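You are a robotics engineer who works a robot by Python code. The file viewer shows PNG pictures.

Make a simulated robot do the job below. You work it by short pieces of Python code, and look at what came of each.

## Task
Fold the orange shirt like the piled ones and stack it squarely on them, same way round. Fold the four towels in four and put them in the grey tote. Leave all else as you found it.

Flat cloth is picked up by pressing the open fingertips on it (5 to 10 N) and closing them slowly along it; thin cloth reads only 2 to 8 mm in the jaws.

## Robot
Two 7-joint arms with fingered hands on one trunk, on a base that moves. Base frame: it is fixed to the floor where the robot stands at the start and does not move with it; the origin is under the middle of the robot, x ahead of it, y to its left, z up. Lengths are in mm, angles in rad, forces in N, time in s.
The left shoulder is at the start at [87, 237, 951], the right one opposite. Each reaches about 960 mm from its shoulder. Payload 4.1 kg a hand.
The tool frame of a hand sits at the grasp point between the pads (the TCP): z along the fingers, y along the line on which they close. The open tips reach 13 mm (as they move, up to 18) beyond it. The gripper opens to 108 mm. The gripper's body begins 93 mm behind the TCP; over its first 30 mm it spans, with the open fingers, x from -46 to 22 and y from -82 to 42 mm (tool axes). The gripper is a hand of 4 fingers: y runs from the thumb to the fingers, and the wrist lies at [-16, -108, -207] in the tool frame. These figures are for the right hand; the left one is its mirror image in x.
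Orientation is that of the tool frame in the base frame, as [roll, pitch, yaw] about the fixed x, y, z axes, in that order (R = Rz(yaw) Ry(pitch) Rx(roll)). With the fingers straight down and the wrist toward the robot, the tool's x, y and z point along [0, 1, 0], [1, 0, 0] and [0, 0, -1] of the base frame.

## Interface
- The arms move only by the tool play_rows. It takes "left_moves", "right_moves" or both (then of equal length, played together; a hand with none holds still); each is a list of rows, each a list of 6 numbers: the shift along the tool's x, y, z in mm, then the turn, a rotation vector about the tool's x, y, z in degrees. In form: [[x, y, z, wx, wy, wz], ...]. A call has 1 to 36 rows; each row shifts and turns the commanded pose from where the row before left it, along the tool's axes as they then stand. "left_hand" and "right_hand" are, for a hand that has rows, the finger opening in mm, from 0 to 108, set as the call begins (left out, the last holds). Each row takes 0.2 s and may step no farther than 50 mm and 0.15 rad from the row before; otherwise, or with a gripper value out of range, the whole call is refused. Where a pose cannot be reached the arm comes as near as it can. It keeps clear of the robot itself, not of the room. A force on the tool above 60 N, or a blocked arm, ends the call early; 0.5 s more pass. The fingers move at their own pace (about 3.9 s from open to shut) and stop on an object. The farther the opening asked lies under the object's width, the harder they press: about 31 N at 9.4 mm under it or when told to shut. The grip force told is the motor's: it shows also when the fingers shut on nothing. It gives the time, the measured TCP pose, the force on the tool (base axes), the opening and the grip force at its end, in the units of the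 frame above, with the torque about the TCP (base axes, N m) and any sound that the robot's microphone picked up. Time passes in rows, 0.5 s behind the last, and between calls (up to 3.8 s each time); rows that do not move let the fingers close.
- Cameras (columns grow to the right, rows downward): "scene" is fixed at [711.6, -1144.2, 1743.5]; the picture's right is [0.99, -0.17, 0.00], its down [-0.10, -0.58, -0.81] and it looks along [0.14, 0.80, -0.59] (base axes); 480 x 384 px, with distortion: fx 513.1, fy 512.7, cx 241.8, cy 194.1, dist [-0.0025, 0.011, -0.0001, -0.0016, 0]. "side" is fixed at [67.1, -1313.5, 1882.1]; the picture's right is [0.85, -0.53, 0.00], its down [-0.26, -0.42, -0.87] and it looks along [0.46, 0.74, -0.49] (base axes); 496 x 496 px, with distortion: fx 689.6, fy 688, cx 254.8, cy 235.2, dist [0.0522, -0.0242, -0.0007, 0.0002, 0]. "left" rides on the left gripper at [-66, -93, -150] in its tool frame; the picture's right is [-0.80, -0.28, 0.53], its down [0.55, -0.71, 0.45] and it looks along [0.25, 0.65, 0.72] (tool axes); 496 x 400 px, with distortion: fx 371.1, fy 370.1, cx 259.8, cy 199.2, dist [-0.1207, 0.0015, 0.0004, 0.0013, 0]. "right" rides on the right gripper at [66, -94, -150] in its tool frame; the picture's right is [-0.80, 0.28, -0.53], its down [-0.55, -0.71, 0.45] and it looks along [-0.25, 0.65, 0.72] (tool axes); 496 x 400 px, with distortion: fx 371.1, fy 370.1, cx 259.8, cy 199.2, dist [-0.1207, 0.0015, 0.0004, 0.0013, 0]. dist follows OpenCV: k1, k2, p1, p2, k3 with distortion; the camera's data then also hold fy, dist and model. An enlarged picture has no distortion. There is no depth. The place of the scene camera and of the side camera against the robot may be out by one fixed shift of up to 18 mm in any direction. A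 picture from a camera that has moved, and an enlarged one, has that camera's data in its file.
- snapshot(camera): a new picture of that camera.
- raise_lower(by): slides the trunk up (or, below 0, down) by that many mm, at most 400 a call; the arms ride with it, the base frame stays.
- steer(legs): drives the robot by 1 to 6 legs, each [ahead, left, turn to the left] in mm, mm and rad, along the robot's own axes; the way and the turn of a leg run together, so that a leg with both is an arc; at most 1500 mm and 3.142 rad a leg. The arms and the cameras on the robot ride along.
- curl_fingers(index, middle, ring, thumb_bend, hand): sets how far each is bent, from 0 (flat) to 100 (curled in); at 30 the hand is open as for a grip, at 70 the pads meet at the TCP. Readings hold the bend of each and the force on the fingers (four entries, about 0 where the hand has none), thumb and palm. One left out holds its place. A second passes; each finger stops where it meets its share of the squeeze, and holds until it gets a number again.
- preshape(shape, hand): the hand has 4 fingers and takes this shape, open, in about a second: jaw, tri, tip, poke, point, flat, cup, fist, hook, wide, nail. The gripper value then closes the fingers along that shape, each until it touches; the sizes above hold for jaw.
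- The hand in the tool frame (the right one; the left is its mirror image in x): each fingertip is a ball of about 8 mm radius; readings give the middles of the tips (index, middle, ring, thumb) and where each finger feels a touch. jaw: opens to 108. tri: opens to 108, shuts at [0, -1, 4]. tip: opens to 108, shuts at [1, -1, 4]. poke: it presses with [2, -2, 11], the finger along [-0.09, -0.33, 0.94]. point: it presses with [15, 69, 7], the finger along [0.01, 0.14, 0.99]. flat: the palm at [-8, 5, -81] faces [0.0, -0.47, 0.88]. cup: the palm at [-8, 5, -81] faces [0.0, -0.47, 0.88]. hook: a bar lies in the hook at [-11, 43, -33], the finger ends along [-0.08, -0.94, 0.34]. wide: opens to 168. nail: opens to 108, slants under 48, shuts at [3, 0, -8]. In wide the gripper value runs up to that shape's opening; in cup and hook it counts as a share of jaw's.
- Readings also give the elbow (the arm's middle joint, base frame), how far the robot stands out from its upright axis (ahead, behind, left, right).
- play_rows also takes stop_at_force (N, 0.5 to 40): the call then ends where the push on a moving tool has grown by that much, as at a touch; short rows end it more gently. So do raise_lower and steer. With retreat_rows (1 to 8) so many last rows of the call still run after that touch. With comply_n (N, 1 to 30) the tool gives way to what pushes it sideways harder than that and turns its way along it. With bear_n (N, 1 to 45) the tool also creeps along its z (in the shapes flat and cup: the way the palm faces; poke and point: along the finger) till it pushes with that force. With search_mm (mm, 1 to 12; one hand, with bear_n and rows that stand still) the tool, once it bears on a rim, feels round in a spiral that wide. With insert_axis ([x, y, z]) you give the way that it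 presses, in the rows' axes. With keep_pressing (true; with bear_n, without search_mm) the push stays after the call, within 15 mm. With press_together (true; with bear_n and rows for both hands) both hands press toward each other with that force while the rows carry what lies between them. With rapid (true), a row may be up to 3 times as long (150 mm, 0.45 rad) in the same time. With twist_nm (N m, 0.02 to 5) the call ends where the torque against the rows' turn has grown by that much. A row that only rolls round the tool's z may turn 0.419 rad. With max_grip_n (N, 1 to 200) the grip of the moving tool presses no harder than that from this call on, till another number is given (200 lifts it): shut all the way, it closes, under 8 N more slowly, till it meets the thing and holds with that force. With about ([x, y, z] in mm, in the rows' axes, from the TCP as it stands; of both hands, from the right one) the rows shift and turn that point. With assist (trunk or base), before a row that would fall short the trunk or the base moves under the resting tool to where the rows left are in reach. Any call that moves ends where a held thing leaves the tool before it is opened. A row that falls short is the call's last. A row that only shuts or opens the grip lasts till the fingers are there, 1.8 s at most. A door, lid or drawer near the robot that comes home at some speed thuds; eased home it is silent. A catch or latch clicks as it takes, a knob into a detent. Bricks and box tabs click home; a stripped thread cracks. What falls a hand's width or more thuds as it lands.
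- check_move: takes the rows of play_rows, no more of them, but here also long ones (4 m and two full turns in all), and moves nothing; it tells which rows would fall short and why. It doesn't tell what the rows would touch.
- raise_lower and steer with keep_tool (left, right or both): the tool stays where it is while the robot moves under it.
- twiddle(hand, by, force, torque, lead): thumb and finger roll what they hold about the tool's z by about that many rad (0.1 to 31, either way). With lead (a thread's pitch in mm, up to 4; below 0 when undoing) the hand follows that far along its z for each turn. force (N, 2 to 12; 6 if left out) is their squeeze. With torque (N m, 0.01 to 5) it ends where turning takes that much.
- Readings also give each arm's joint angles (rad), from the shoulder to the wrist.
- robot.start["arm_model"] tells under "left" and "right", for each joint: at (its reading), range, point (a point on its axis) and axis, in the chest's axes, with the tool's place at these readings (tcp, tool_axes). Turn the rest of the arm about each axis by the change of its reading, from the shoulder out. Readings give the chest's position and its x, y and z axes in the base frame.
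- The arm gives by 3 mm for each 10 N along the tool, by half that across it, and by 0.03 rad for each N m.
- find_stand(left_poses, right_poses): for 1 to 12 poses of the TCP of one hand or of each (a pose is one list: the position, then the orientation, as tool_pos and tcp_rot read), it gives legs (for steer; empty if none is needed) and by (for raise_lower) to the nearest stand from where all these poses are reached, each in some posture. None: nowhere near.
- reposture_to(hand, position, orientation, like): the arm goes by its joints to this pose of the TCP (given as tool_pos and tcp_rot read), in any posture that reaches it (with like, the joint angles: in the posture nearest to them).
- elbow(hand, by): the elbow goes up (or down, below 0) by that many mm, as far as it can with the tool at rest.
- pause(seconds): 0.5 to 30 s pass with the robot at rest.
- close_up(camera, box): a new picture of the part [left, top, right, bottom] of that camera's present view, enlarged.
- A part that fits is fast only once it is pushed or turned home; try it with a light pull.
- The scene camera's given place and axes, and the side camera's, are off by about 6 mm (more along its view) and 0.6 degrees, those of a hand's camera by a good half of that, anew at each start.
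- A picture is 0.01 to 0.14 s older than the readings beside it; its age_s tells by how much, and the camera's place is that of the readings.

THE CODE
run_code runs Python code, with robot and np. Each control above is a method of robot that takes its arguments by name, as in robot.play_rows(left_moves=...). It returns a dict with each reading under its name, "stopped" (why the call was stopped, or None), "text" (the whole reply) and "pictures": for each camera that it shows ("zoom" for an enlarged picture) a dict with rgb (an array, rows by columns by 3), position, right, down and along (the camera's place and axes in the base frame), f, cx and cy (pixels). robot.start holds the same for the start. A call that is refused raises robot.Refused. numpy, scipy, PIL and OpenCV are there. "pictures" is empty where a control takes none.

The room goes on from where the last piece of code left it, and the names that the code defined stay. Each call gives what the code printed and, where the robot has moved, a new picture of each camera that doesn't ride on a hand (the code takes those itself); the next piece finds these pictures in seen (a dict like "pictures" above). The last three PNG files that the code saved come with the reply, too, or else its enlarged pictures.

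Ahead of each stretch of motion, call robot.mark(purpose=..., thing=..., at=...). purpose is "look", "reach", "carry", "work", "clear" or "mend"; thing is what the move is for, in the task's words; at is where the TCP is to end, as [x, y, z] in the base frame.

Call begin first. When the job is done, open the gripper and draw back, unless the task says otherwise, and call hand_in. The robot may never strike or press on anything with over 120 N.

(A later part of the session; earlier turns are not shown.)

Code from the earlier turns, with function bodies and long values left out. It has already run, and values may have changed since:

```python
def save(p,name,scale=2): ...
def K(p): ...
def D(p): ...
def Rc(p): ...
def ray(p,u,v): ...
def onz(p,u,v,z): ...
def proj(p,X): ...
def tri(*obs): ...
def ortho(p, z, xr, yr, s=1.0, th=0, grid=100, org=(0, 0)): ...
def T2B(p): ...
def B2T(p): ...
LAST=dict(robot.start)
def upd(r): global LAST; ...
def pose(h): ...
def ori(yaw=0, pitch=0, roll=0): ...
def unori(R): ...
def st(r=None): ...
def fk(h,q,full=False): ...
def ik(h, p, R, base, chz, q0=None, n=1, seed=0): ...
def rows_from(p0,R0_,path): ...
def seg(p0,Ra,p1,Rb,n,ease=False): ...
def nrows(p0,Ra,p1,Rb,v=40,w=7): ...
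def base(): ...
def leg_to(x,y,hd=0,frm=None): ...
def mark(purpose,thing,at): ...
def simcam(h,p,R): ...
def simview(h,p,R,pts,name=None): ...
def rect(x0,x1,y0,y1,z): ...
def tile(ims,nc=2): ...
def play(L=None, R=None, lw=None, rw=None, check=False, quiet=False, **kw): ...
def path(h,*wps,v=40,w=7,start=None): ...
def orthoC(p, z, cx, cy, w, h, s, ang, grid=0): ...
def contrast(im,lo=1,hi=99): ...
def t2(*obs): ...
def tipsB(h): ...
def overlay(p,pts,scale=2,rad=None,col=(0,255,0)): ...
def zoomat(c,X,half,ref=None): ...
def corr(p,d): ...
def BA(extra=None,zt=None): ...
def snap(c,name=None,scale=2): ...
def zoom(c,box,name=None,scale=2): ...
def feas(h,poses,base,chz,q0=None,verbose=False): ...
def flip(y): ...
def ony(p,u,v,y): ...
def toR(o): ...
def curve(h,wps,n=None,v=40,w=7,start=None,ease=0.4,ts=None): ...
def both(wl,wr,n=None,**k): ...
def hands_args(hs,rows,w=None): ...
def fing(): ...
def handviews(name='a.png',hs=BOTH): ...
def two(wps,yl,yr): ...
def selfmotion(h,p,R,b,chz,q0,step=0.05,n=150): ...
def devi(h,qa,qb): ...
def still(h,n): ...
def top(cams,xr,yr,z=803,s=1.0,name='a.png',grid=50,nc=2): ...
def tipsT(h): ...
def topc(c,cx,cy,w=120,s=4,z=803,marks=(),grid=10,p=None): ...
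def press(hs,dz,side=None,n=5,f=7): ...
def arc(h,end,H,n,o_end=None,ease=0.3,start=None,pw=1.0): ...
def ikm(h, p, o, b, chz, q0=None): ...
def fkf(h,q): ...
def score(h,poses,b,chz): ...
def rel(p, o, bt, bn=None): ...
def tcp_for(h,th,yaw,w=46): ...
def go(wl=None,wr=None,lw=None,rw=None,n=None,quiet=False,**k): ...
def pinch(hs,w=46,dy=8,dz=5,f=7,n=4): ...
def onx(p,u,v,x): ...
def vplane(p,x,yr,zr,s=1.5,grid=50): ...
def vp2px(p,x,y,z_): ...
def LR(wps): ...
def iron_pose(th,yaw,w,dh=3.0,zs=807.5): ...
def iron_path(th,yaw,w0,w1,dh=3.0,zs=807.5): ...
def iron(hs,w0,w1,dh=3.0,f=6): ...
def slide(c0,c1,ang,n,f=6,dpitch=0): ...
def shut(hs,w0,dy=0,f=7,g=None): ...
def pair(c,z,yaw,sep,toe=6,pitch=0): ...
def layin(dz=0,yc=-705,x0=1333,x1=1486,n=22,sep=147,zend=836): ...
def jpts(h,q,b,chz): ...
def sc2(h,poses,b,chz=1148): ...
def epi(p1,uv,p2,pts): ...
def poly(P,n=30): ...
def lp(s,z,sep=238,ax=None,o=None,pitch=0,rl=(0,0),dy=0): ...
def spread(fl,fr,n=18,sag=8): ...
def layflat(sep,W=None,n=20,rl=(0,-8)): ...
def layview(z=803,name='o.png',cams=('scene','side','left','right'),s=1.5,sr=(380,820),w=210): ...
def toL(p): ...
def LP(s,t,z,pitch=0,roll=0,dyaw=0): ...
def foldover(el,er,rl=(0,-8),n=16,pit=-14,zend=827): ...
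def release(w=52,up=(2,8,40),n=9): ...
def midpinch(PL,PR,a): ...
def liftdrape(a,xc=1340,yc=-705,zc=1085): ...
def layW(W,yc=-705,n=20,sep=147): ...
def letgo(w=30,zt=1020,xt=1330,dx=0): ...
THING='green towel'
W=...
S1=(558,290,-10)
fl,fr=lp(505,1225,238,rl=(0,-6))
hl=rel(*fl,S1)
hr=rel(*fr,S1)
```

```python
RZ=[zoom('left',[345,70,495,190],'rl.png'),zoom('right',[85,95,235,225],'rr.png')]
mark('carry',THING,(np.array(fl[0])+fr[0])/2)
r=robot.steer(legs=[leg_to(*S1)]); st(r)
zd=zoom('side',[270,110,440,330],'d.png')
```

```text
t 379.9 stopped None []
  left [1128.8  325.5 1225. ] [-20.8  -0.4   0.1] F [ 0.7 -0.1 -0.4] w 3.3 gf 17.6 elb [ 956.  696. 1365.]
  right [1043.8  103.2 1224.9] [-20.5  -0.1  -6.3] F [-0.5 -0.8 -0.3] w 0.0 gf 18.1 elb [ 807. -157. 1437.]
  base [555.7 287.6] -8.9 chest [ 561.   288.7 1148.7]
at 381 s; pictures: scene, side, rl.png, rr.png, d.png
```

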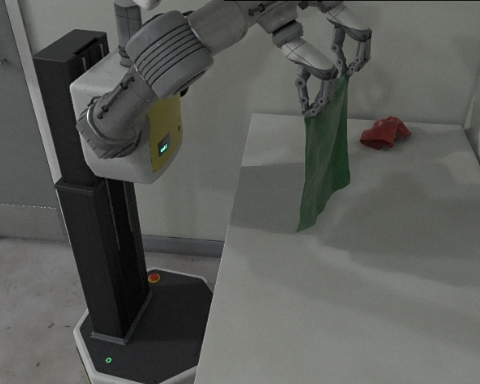

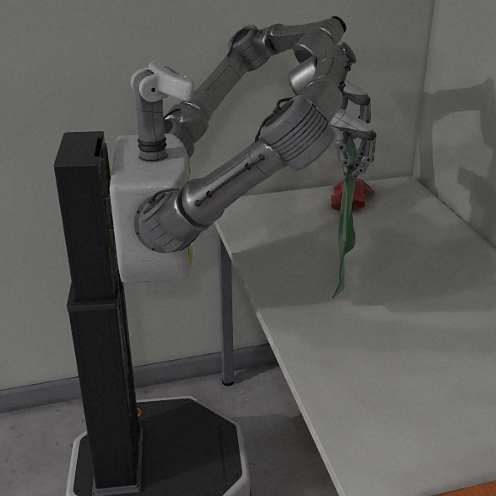

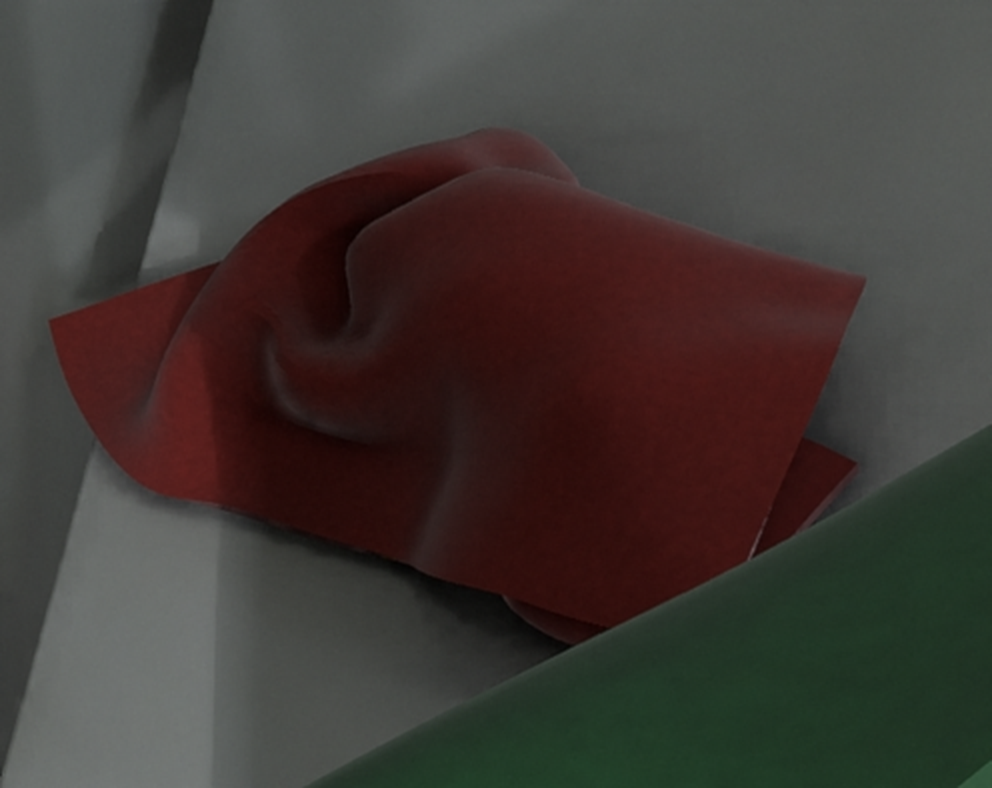

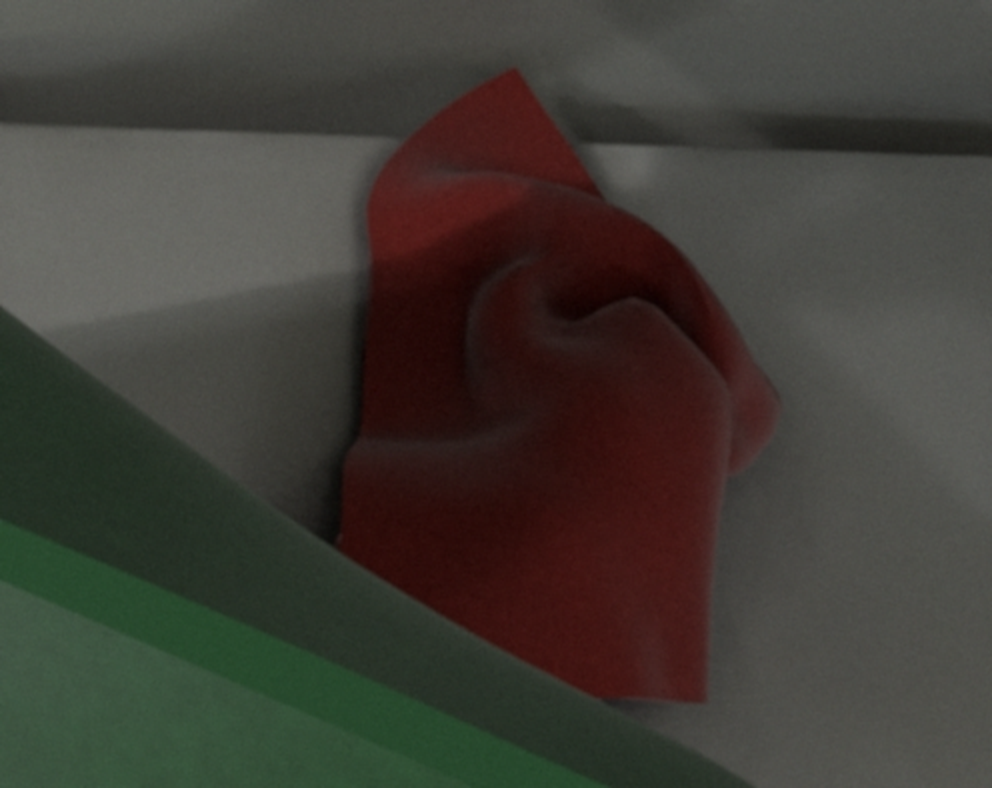

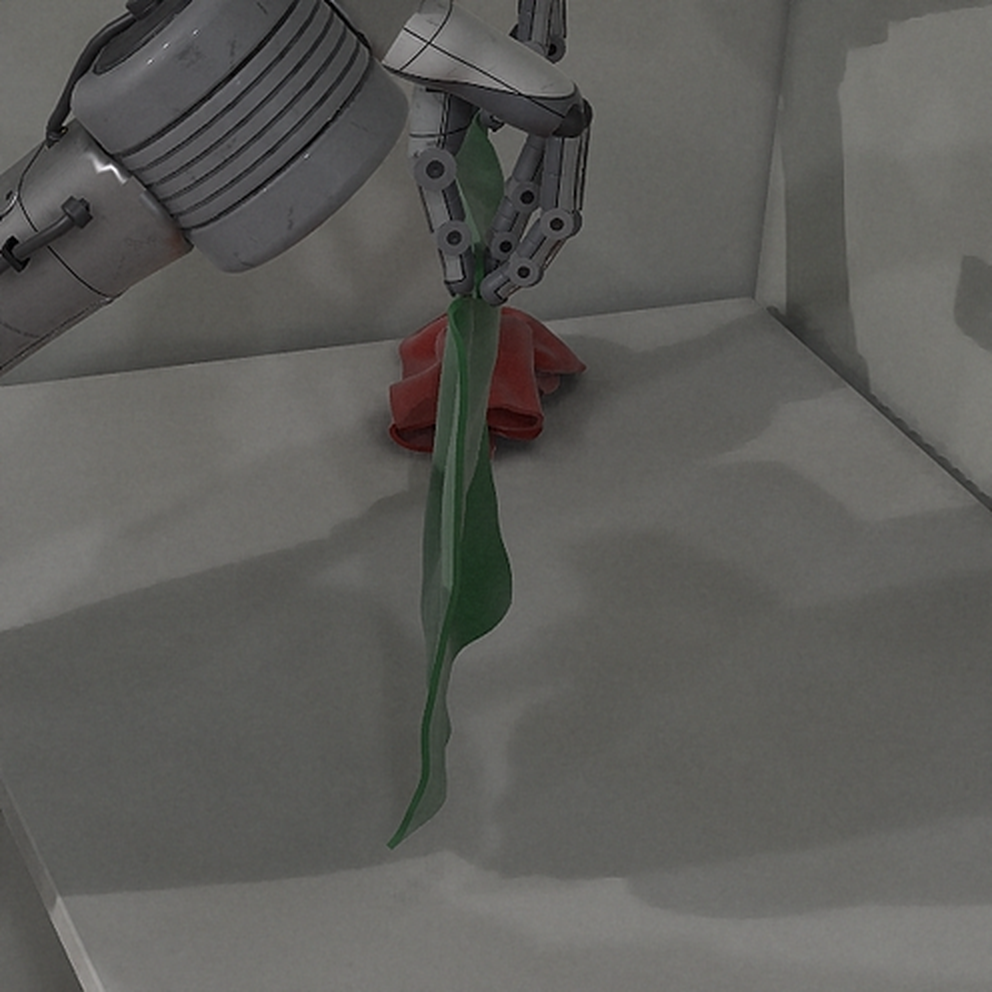

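```python
zs=zoom('scene',[270,130,380,240],'s.png'); zd=zoom('side',[320,215,380,305],'d.png'); pl=zoom('left',[250,220,496,400],'l.png')
```

```text
at 381 s; pictures: s.png, d.png, l.png
```

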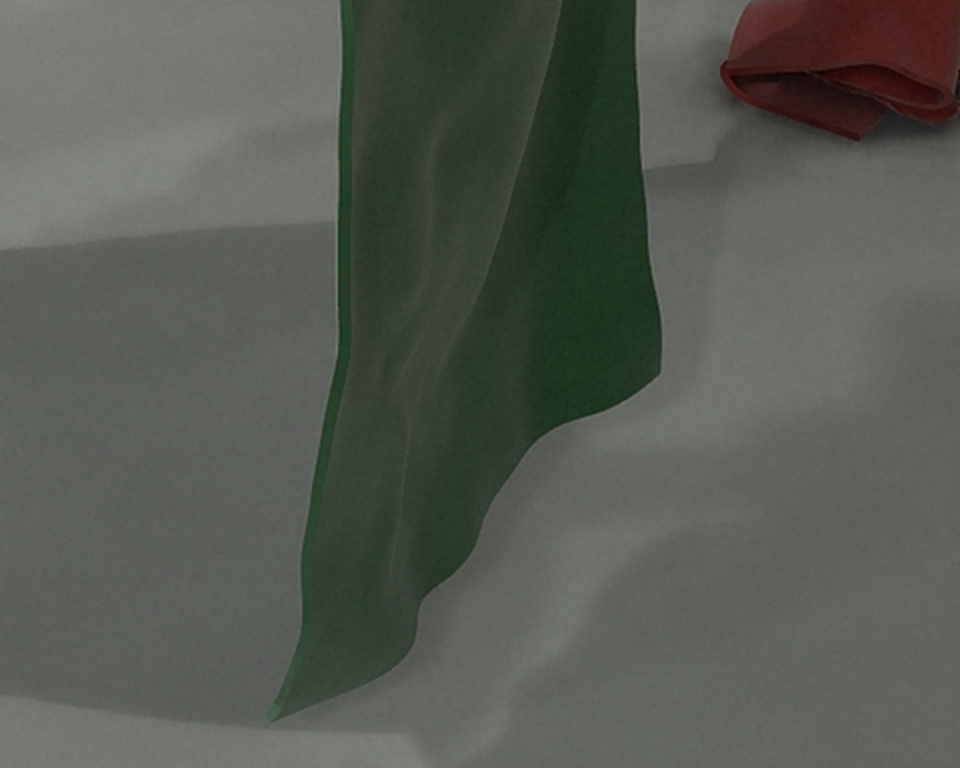

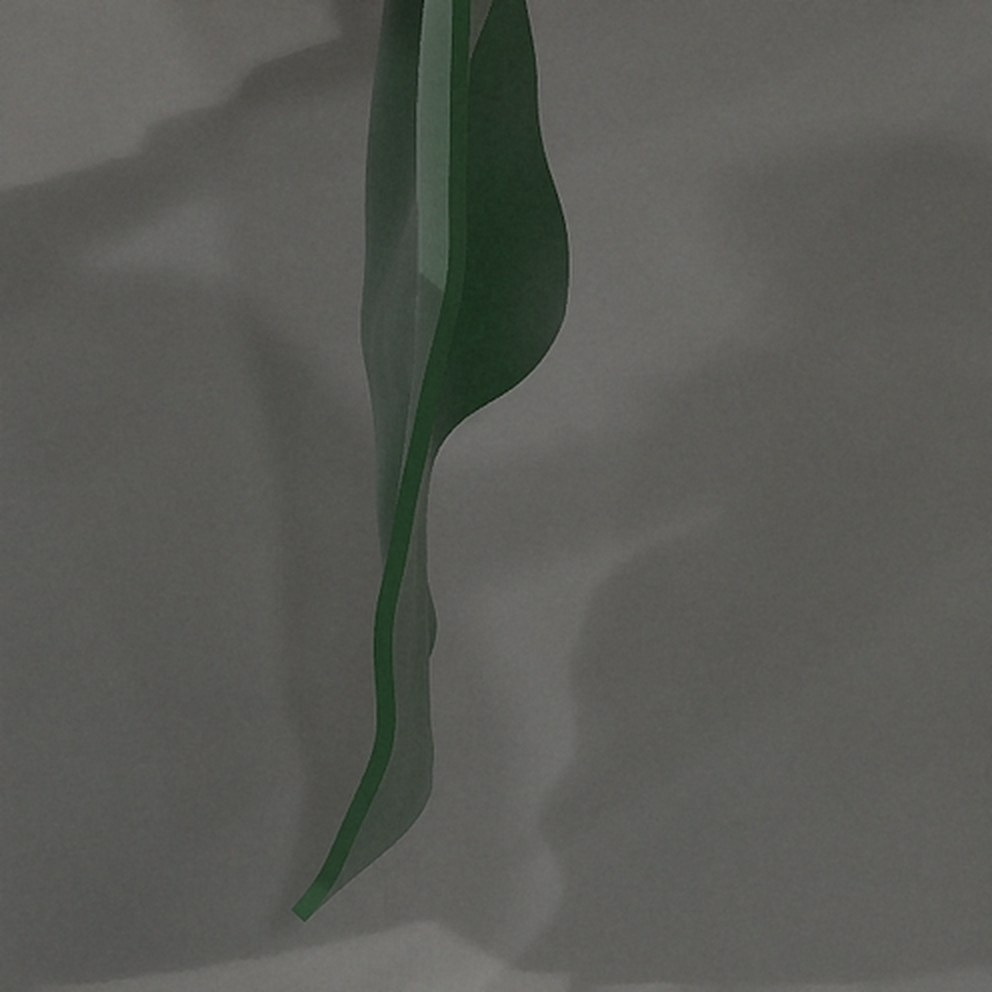

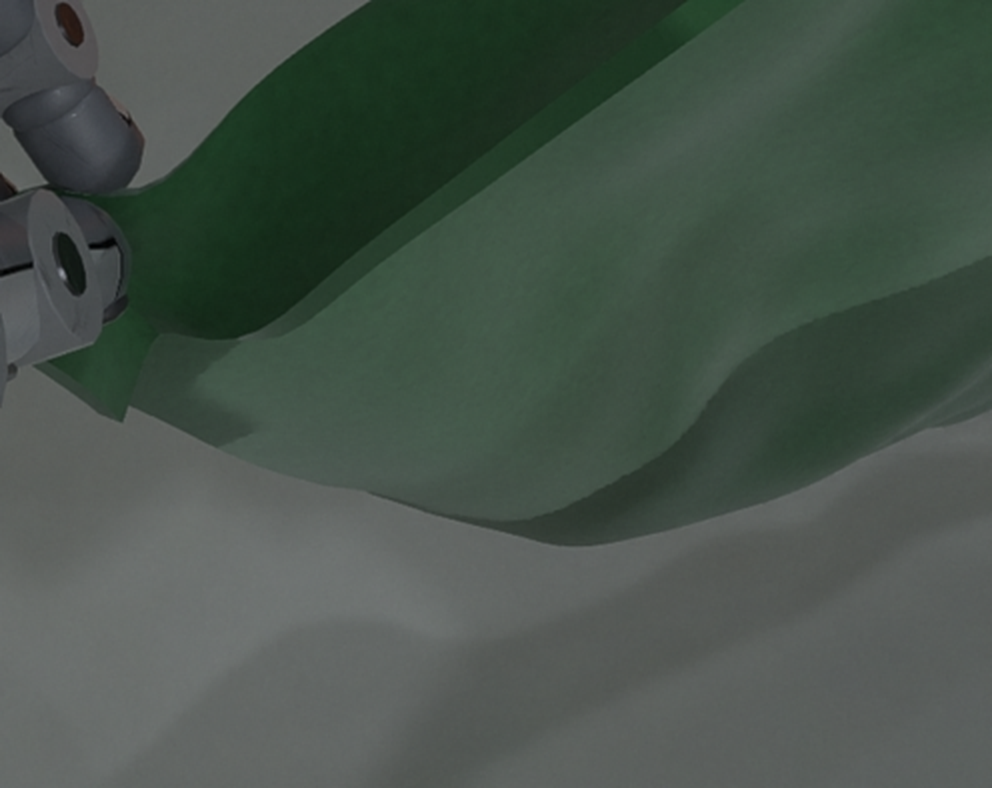

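```python
print(toL(t2((zs,272,718),(zd,300,915))[0]),toL(t2((zs,660,372),(zd,565,310))[0]))
layflat(238,W=[(498,1196),(509,1172),(564,1152),(652,1070),(740,985),(790,938)],rl=(0,-6)); fing()
layview(sr=(440,860),cams=('scene','side')); print(toL(pose('left')[0]),toL(pose('right')[0]))
```

```text
[478.1 -69.4 840.9] [543.5 181.8 867.2]
t 386.0 stopped None []
  left [1392.7  204.1  938.3] [-22.    0.1  -0.1] F [-0.5  0.5 -0.9] w 3.3 gf 18.0 elb [1067.  504. 1181.]
  right [1303.6  -16.3  938.6] [-22.1   0.2  -6.2] F [-0.8 -1.2 -0.5] w 0.0 gf 18.8 elb [ 936. -143. 1253.]
  base [555.7 287.6] -8.9 chest [ 562.8  287.8 1147.9]
  left ff [0.0, 0.1, 0.0, 0.0, 0.0, 0.0] tips [[-10.3, 8.8, 4.2], [9.8, 7.9, 3.2], [27.5, 3.5, 0.6], [-2.2, -5.5, -0.2]]
  right ff [0.1, 0.0, 0.0, 0.1, 0.1, 0.1] tips [[6.7, 1.3, 3.9], [-9.4, 3.0, 6.2], [-28.5, 1.6, 0.3], [0.2, -14.1, 3.6]]
[790.4 118.3 938.3] [ 790.4 -119.5  938.6]
at 386 s; pictures: scene, side, o.png
```

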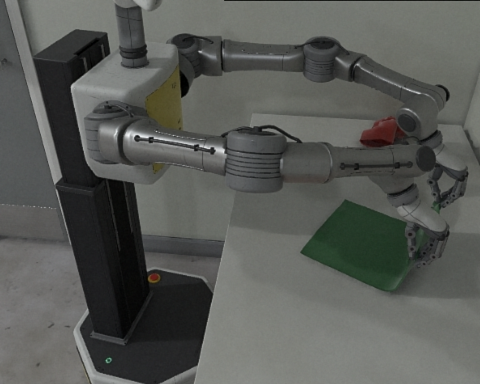

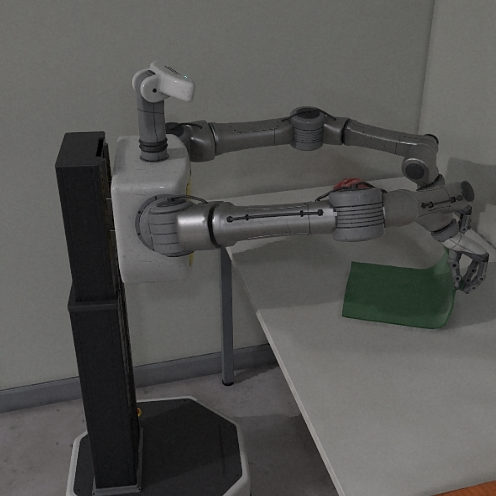

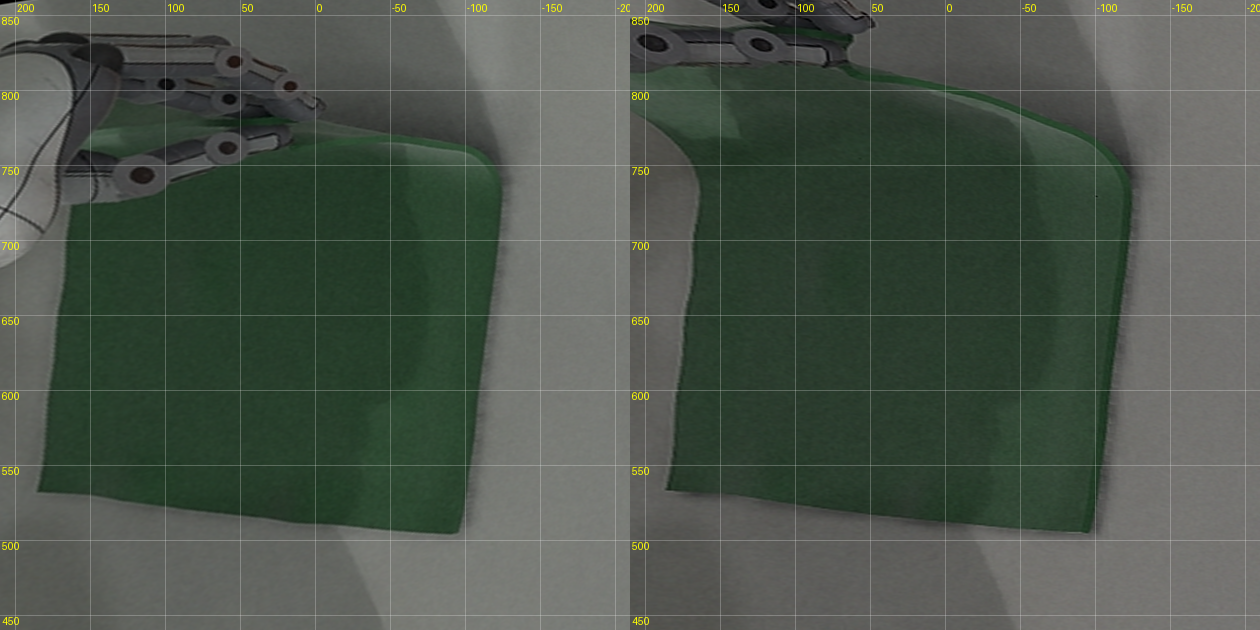

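```python
def foldarc(cl,cr,aL,aR,bL,bR,sign,pit,rl=(0,-6),n=16,zend=827,check=False):
    # cl,cr: table corners (s,t); a: pinch's way from the short edge; b: from the side edge; sign +1: body lies beyond (fold toward robot)
    cl=np.array(cl,float);cr=np.array(cr,float); w=(cl-cr)/np.linalg.norm(cl-cr); v=np.array([w[1],-w[0]])*sign; dy=np.degrees(np.arctan2(-w[0],w[1]))
    W={}
    for h,c,a,b_,r_ in(('left',cl,aL,-bL,rl[0]),('right',cr,aR,bR,rl[1])):
        r=195-a-8; pts=[]
        for ph,k in[(78,.25),(112,.5),(141,.75),(163,.93)]:
            q=c+w*b_+v*(195+r*np.cos(np.radians(ph))); pts.append(LP(*q,805+r*np.sin(np.radians(ph))*.97+(4 if ph>160 else 0),pit*k,r_,dy*min(1,k*2)))
        pts.append(LP(*(c+w*b_+v*a),zend,pit,r_,dy)); W[h]=pts
    print([toL(p[0]) for p in W['left']],[toL(p[0]) for p in W['right']],[round(float(np.linalg.norm(np.subtract(a[0],b[0])))) for a,b in zip(W['left'],W['right'])])
    if check: print(score('left',W['left'],base(),1148),score('right',W['right'],base(),1148)); return
    mark('work',THING,(np.array(W['left'][-1][0])+W['right'][-1][0])/2)
    return go(W['left'],W['right'],n=n,ease=.5)
foldarc((533,184),(505,-96),43,20,25,17,1,11,check=True)
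foldarc((533,184),(505,-96),43,20,25,17,1,11)
handviews('a.png'); layview(806,cams=('scene','side'),sr=(450,790))
```

```text
[array([754.3, 136.7, 941.6]), array([670.9, 145.1, 934.5]), array([613.2, 150.9, 892.9]), array([587.5, 153.4, 849.8]), array([573.3, 154.8, 827. ])] [array([ 735.3, -101.9,  963.5]), array([638.5, -92.3, 955.2]), array([571.6, -85.6, 906.9]), array([541.8, -82.6, 856.4]), array([526.6, -81.1, 827. ])] [240, 240, 240, 240, 240]
[0.3, 0.49, 0.61, 0.47, 0.39] [0.49, 0.42, 0.41, 0.41, 0.41]
[array([754.3, 136.7, 941.6]), array([670.9, 145.1, 934.5]), array([613.2, 150.9, 892.9]), array([587.5, 153.4, 849.8]), array([573.3, 154.8, 827. ])] [array([ 735.3, -101.9,  963.5]), array([638.5, -92.3, 955.2]), array([571.6, -85.6, 906.9]), array([541.8, -82.6, 856.4]), array([526.6, -81.1, 827. ])] [240, 240, 240, 240, 240]
t 389.9 stopped None []
  left [1205.1  320.2  827.5] [-27.6  10.8  -0.1] F [0.8 0.2 0.7] w 3.0 gf 18.2 elb [1014.  700. 1151.]
  right [1073.   119.5  827.3] [-27.7  10.8  -5.6] F [ 0.8 -0.8  1.1] w 0.0 gf 18.2 elb [ 976.  -65. 1224.]
  base [555.7 287.6] -8.9 chest [ 561.8  289.1 1149.7]
at 390 s; pictures: scene, side, a.png, o.png
```

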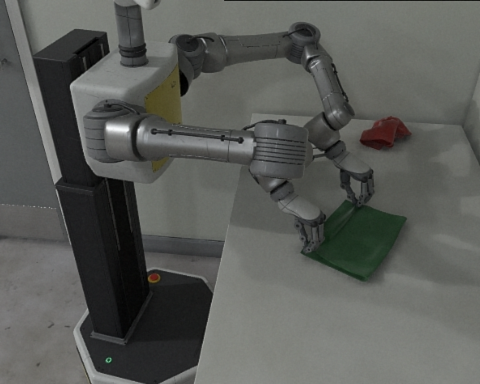

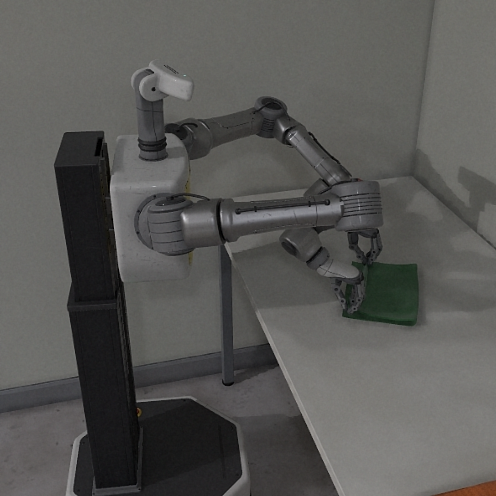

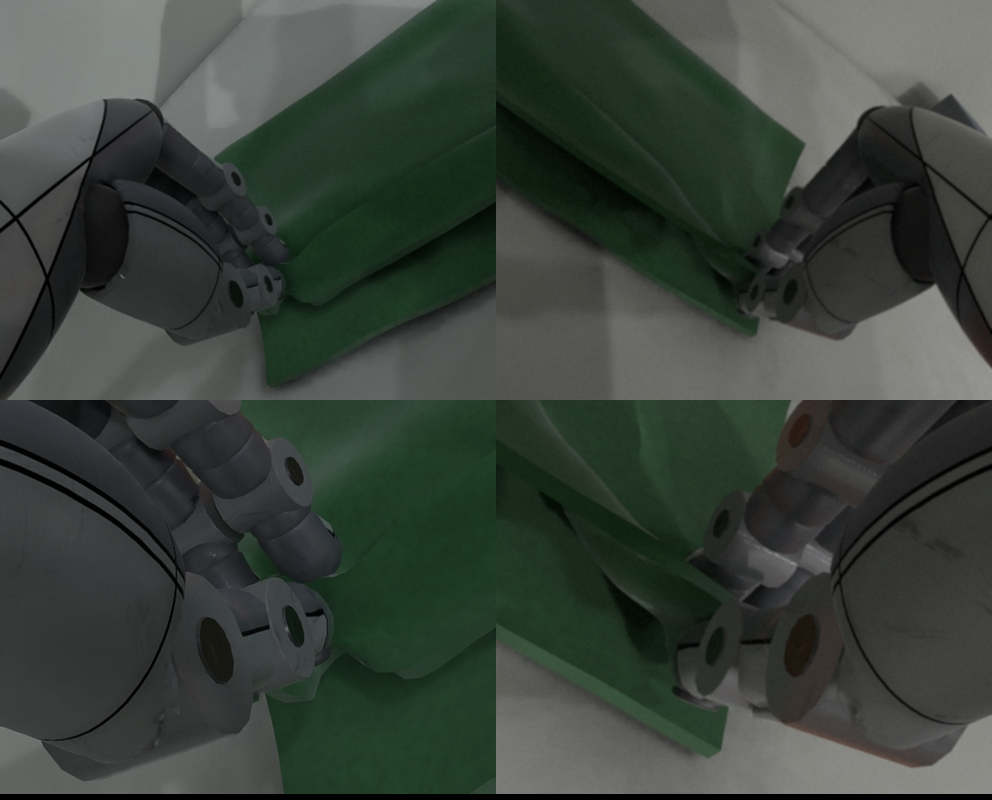

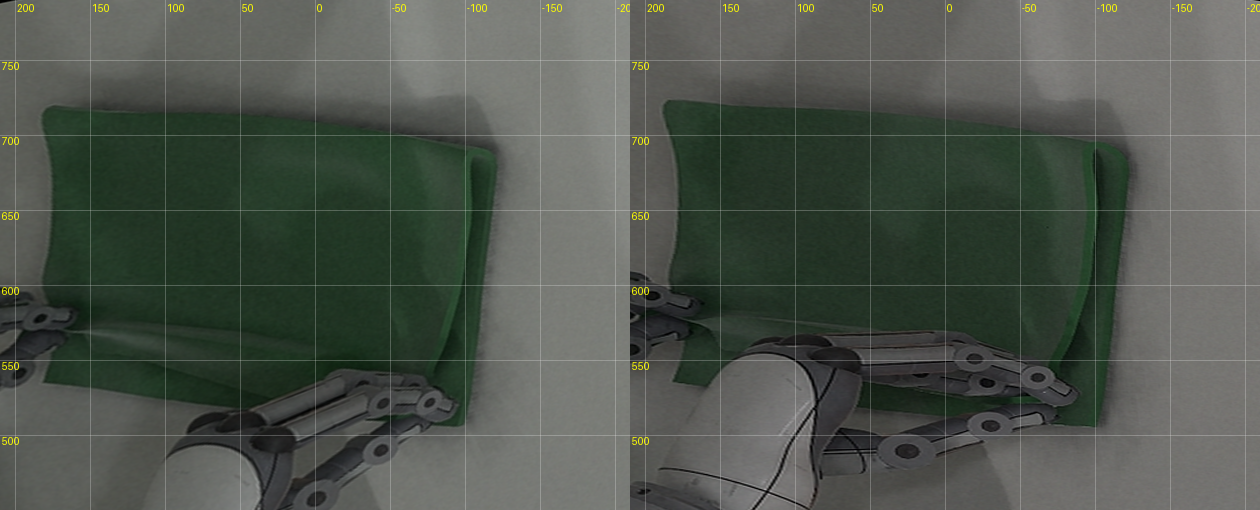

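```python
zs=zoom('scene',[290,225,380,290],'s.png'); zd=zoom('side',[330,275,390,335],'d.png'); zr=zoom('right',[120,170,340,350],'r.png')
```

```text
at 390 s; pictures: s.png, d.png, r.png
```

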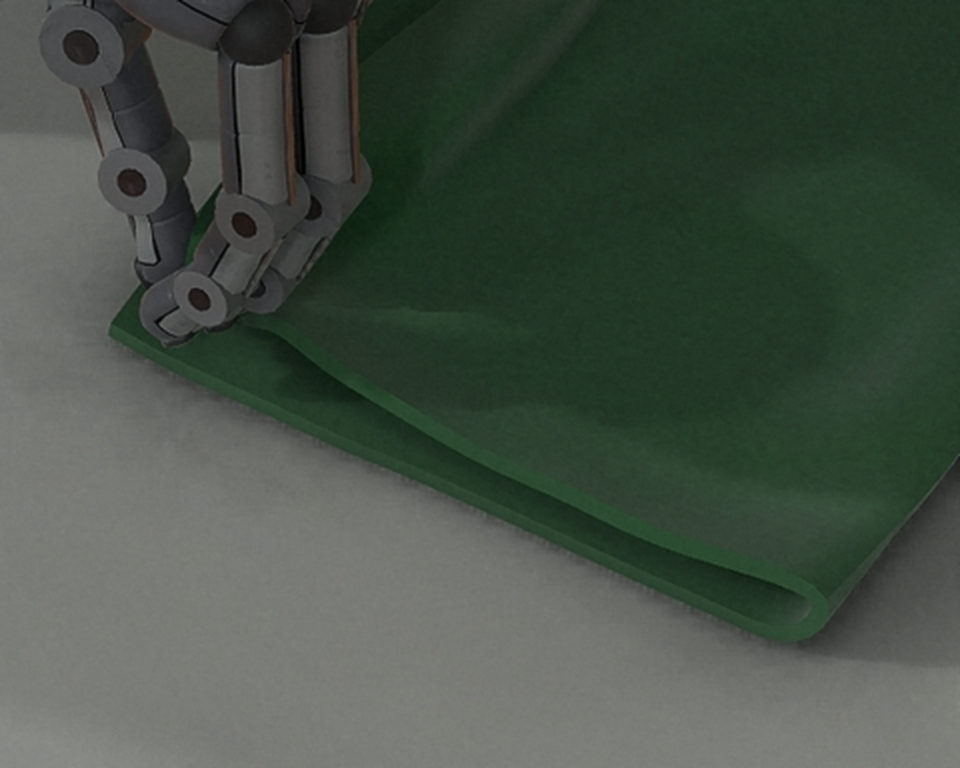

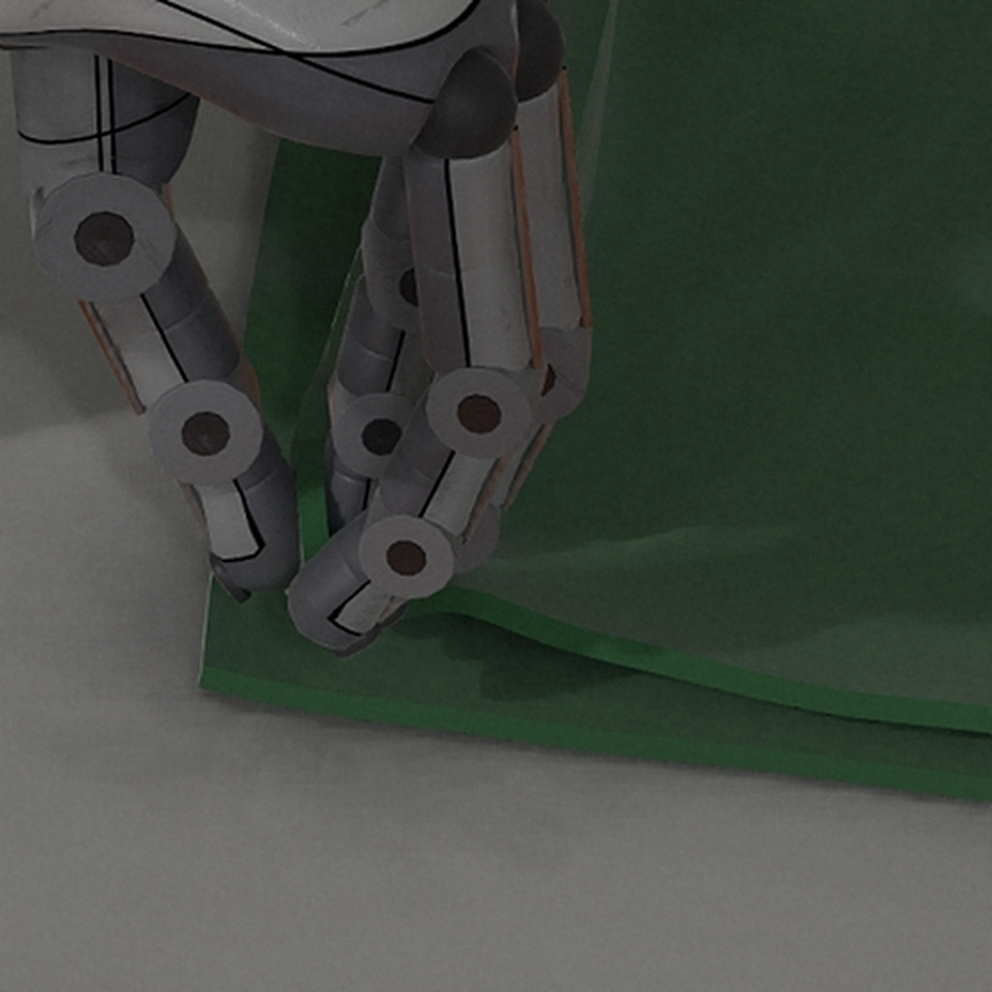

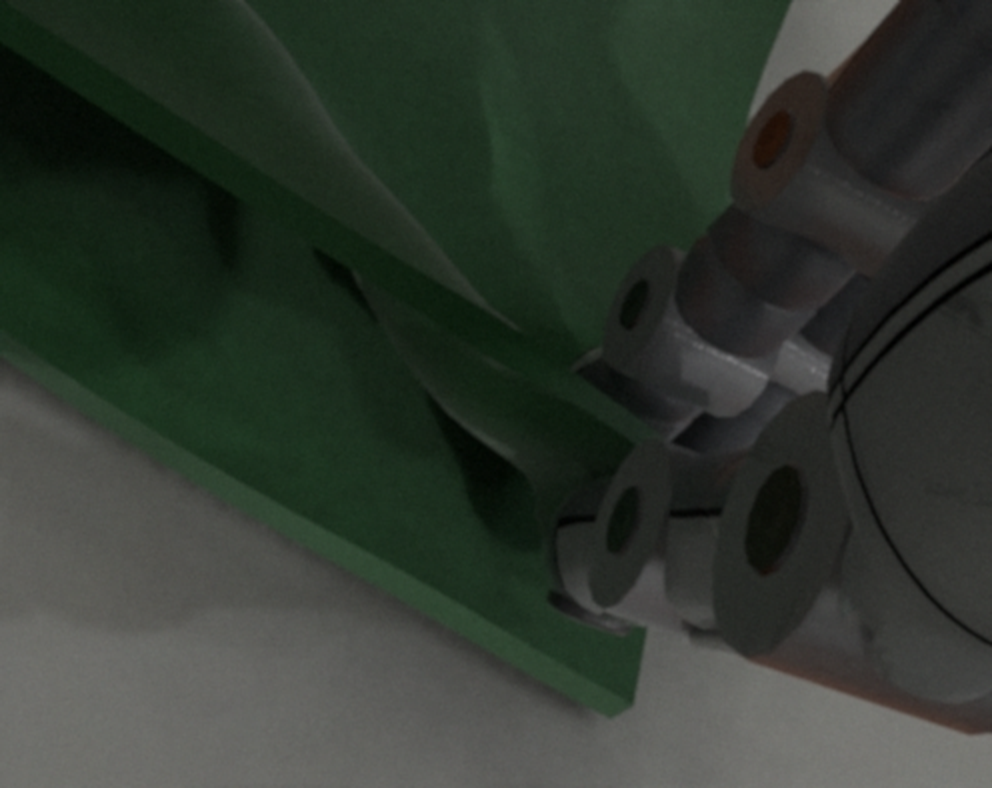

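```python
release(); fing()
handviews('a.png'); layview(808,sr=(450,790))
```

```text
t 393.0 stopped None []
  left [1204.9  320.2  866.9] [-27.6  10.8  -0.1] F [-0.3  0.7 -1.5] w 50.7 gf 0.1 elb [1012.  704. 1177.]
  right [1073.3  119.4  867.8] [-27.7  10.8  -5.6] F [-1.1 -1.6 -1.8] w 52.2 gf 0.0 elb [ 968.  -73. 1256.]
  base [555.7 287.6] -8.9 chest [ 561.6  289.2 1149.7]
  left ff [0.1, 0.0, 0.0, 0.0, 0.1, 0.0] tips [[-8.6, 33.5, 5.2], [10.4, 33.0, 4.3], [26.7, 33.7, 0.2], [2.7, -33.7, 3.7]]
  right ff [0.0, 0.1, 0.0, 0.1, 0.0, 0.0] tips [[9.3, 34.7, 4.2], [-10.4, 34.4, 3.6], [-27.6, 33.7, -0.3], [-3.0, -35.2, 3.1]]
at 393 s; pictures: scene, side, a.png, o.png
```

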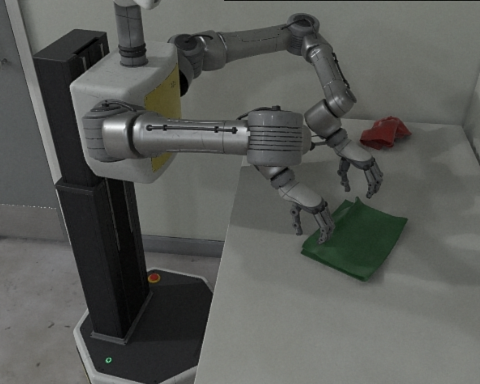

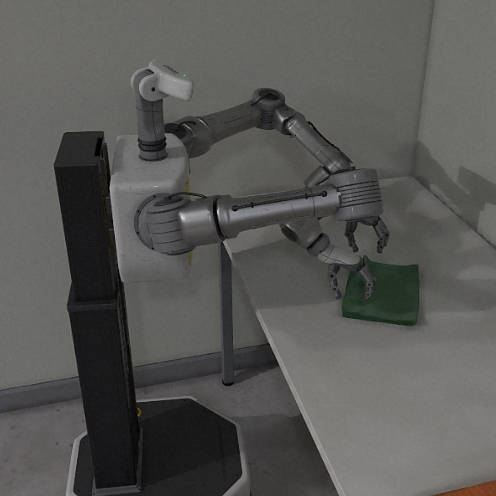

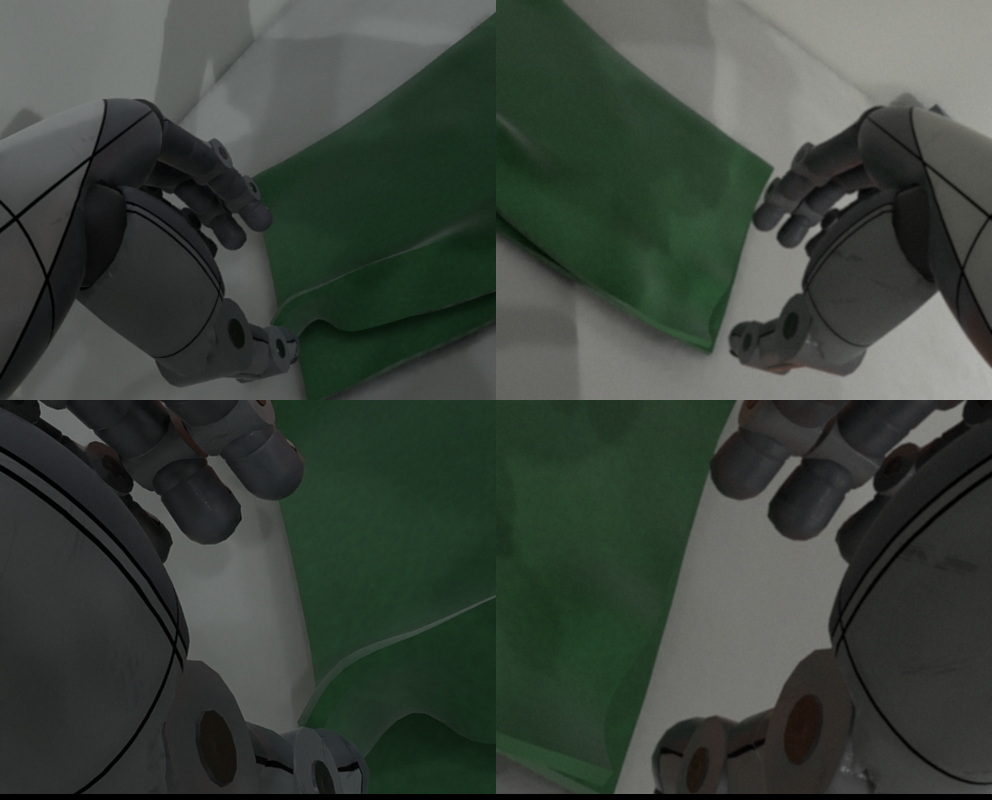

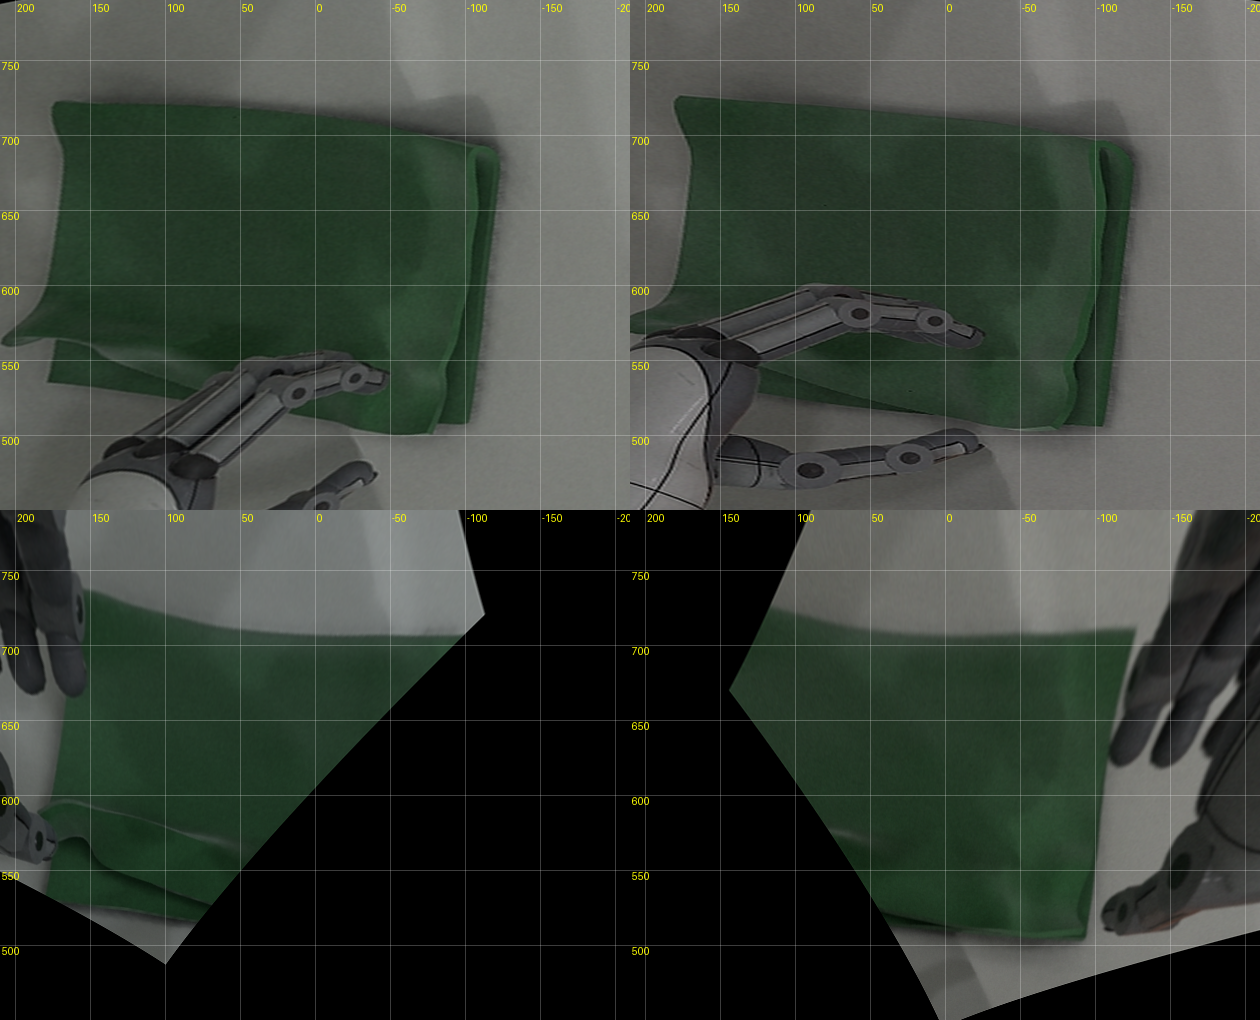

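```python
zs=zoom('scene',[330,180,385,225],'s.png'); zd=zoom('side',[340,240,390,290],'d.png'); zl=zoom('left',[240,220,460,400],'l.png')
```

```text
at 393 s; pictures: s.png, d.png, l.png
```

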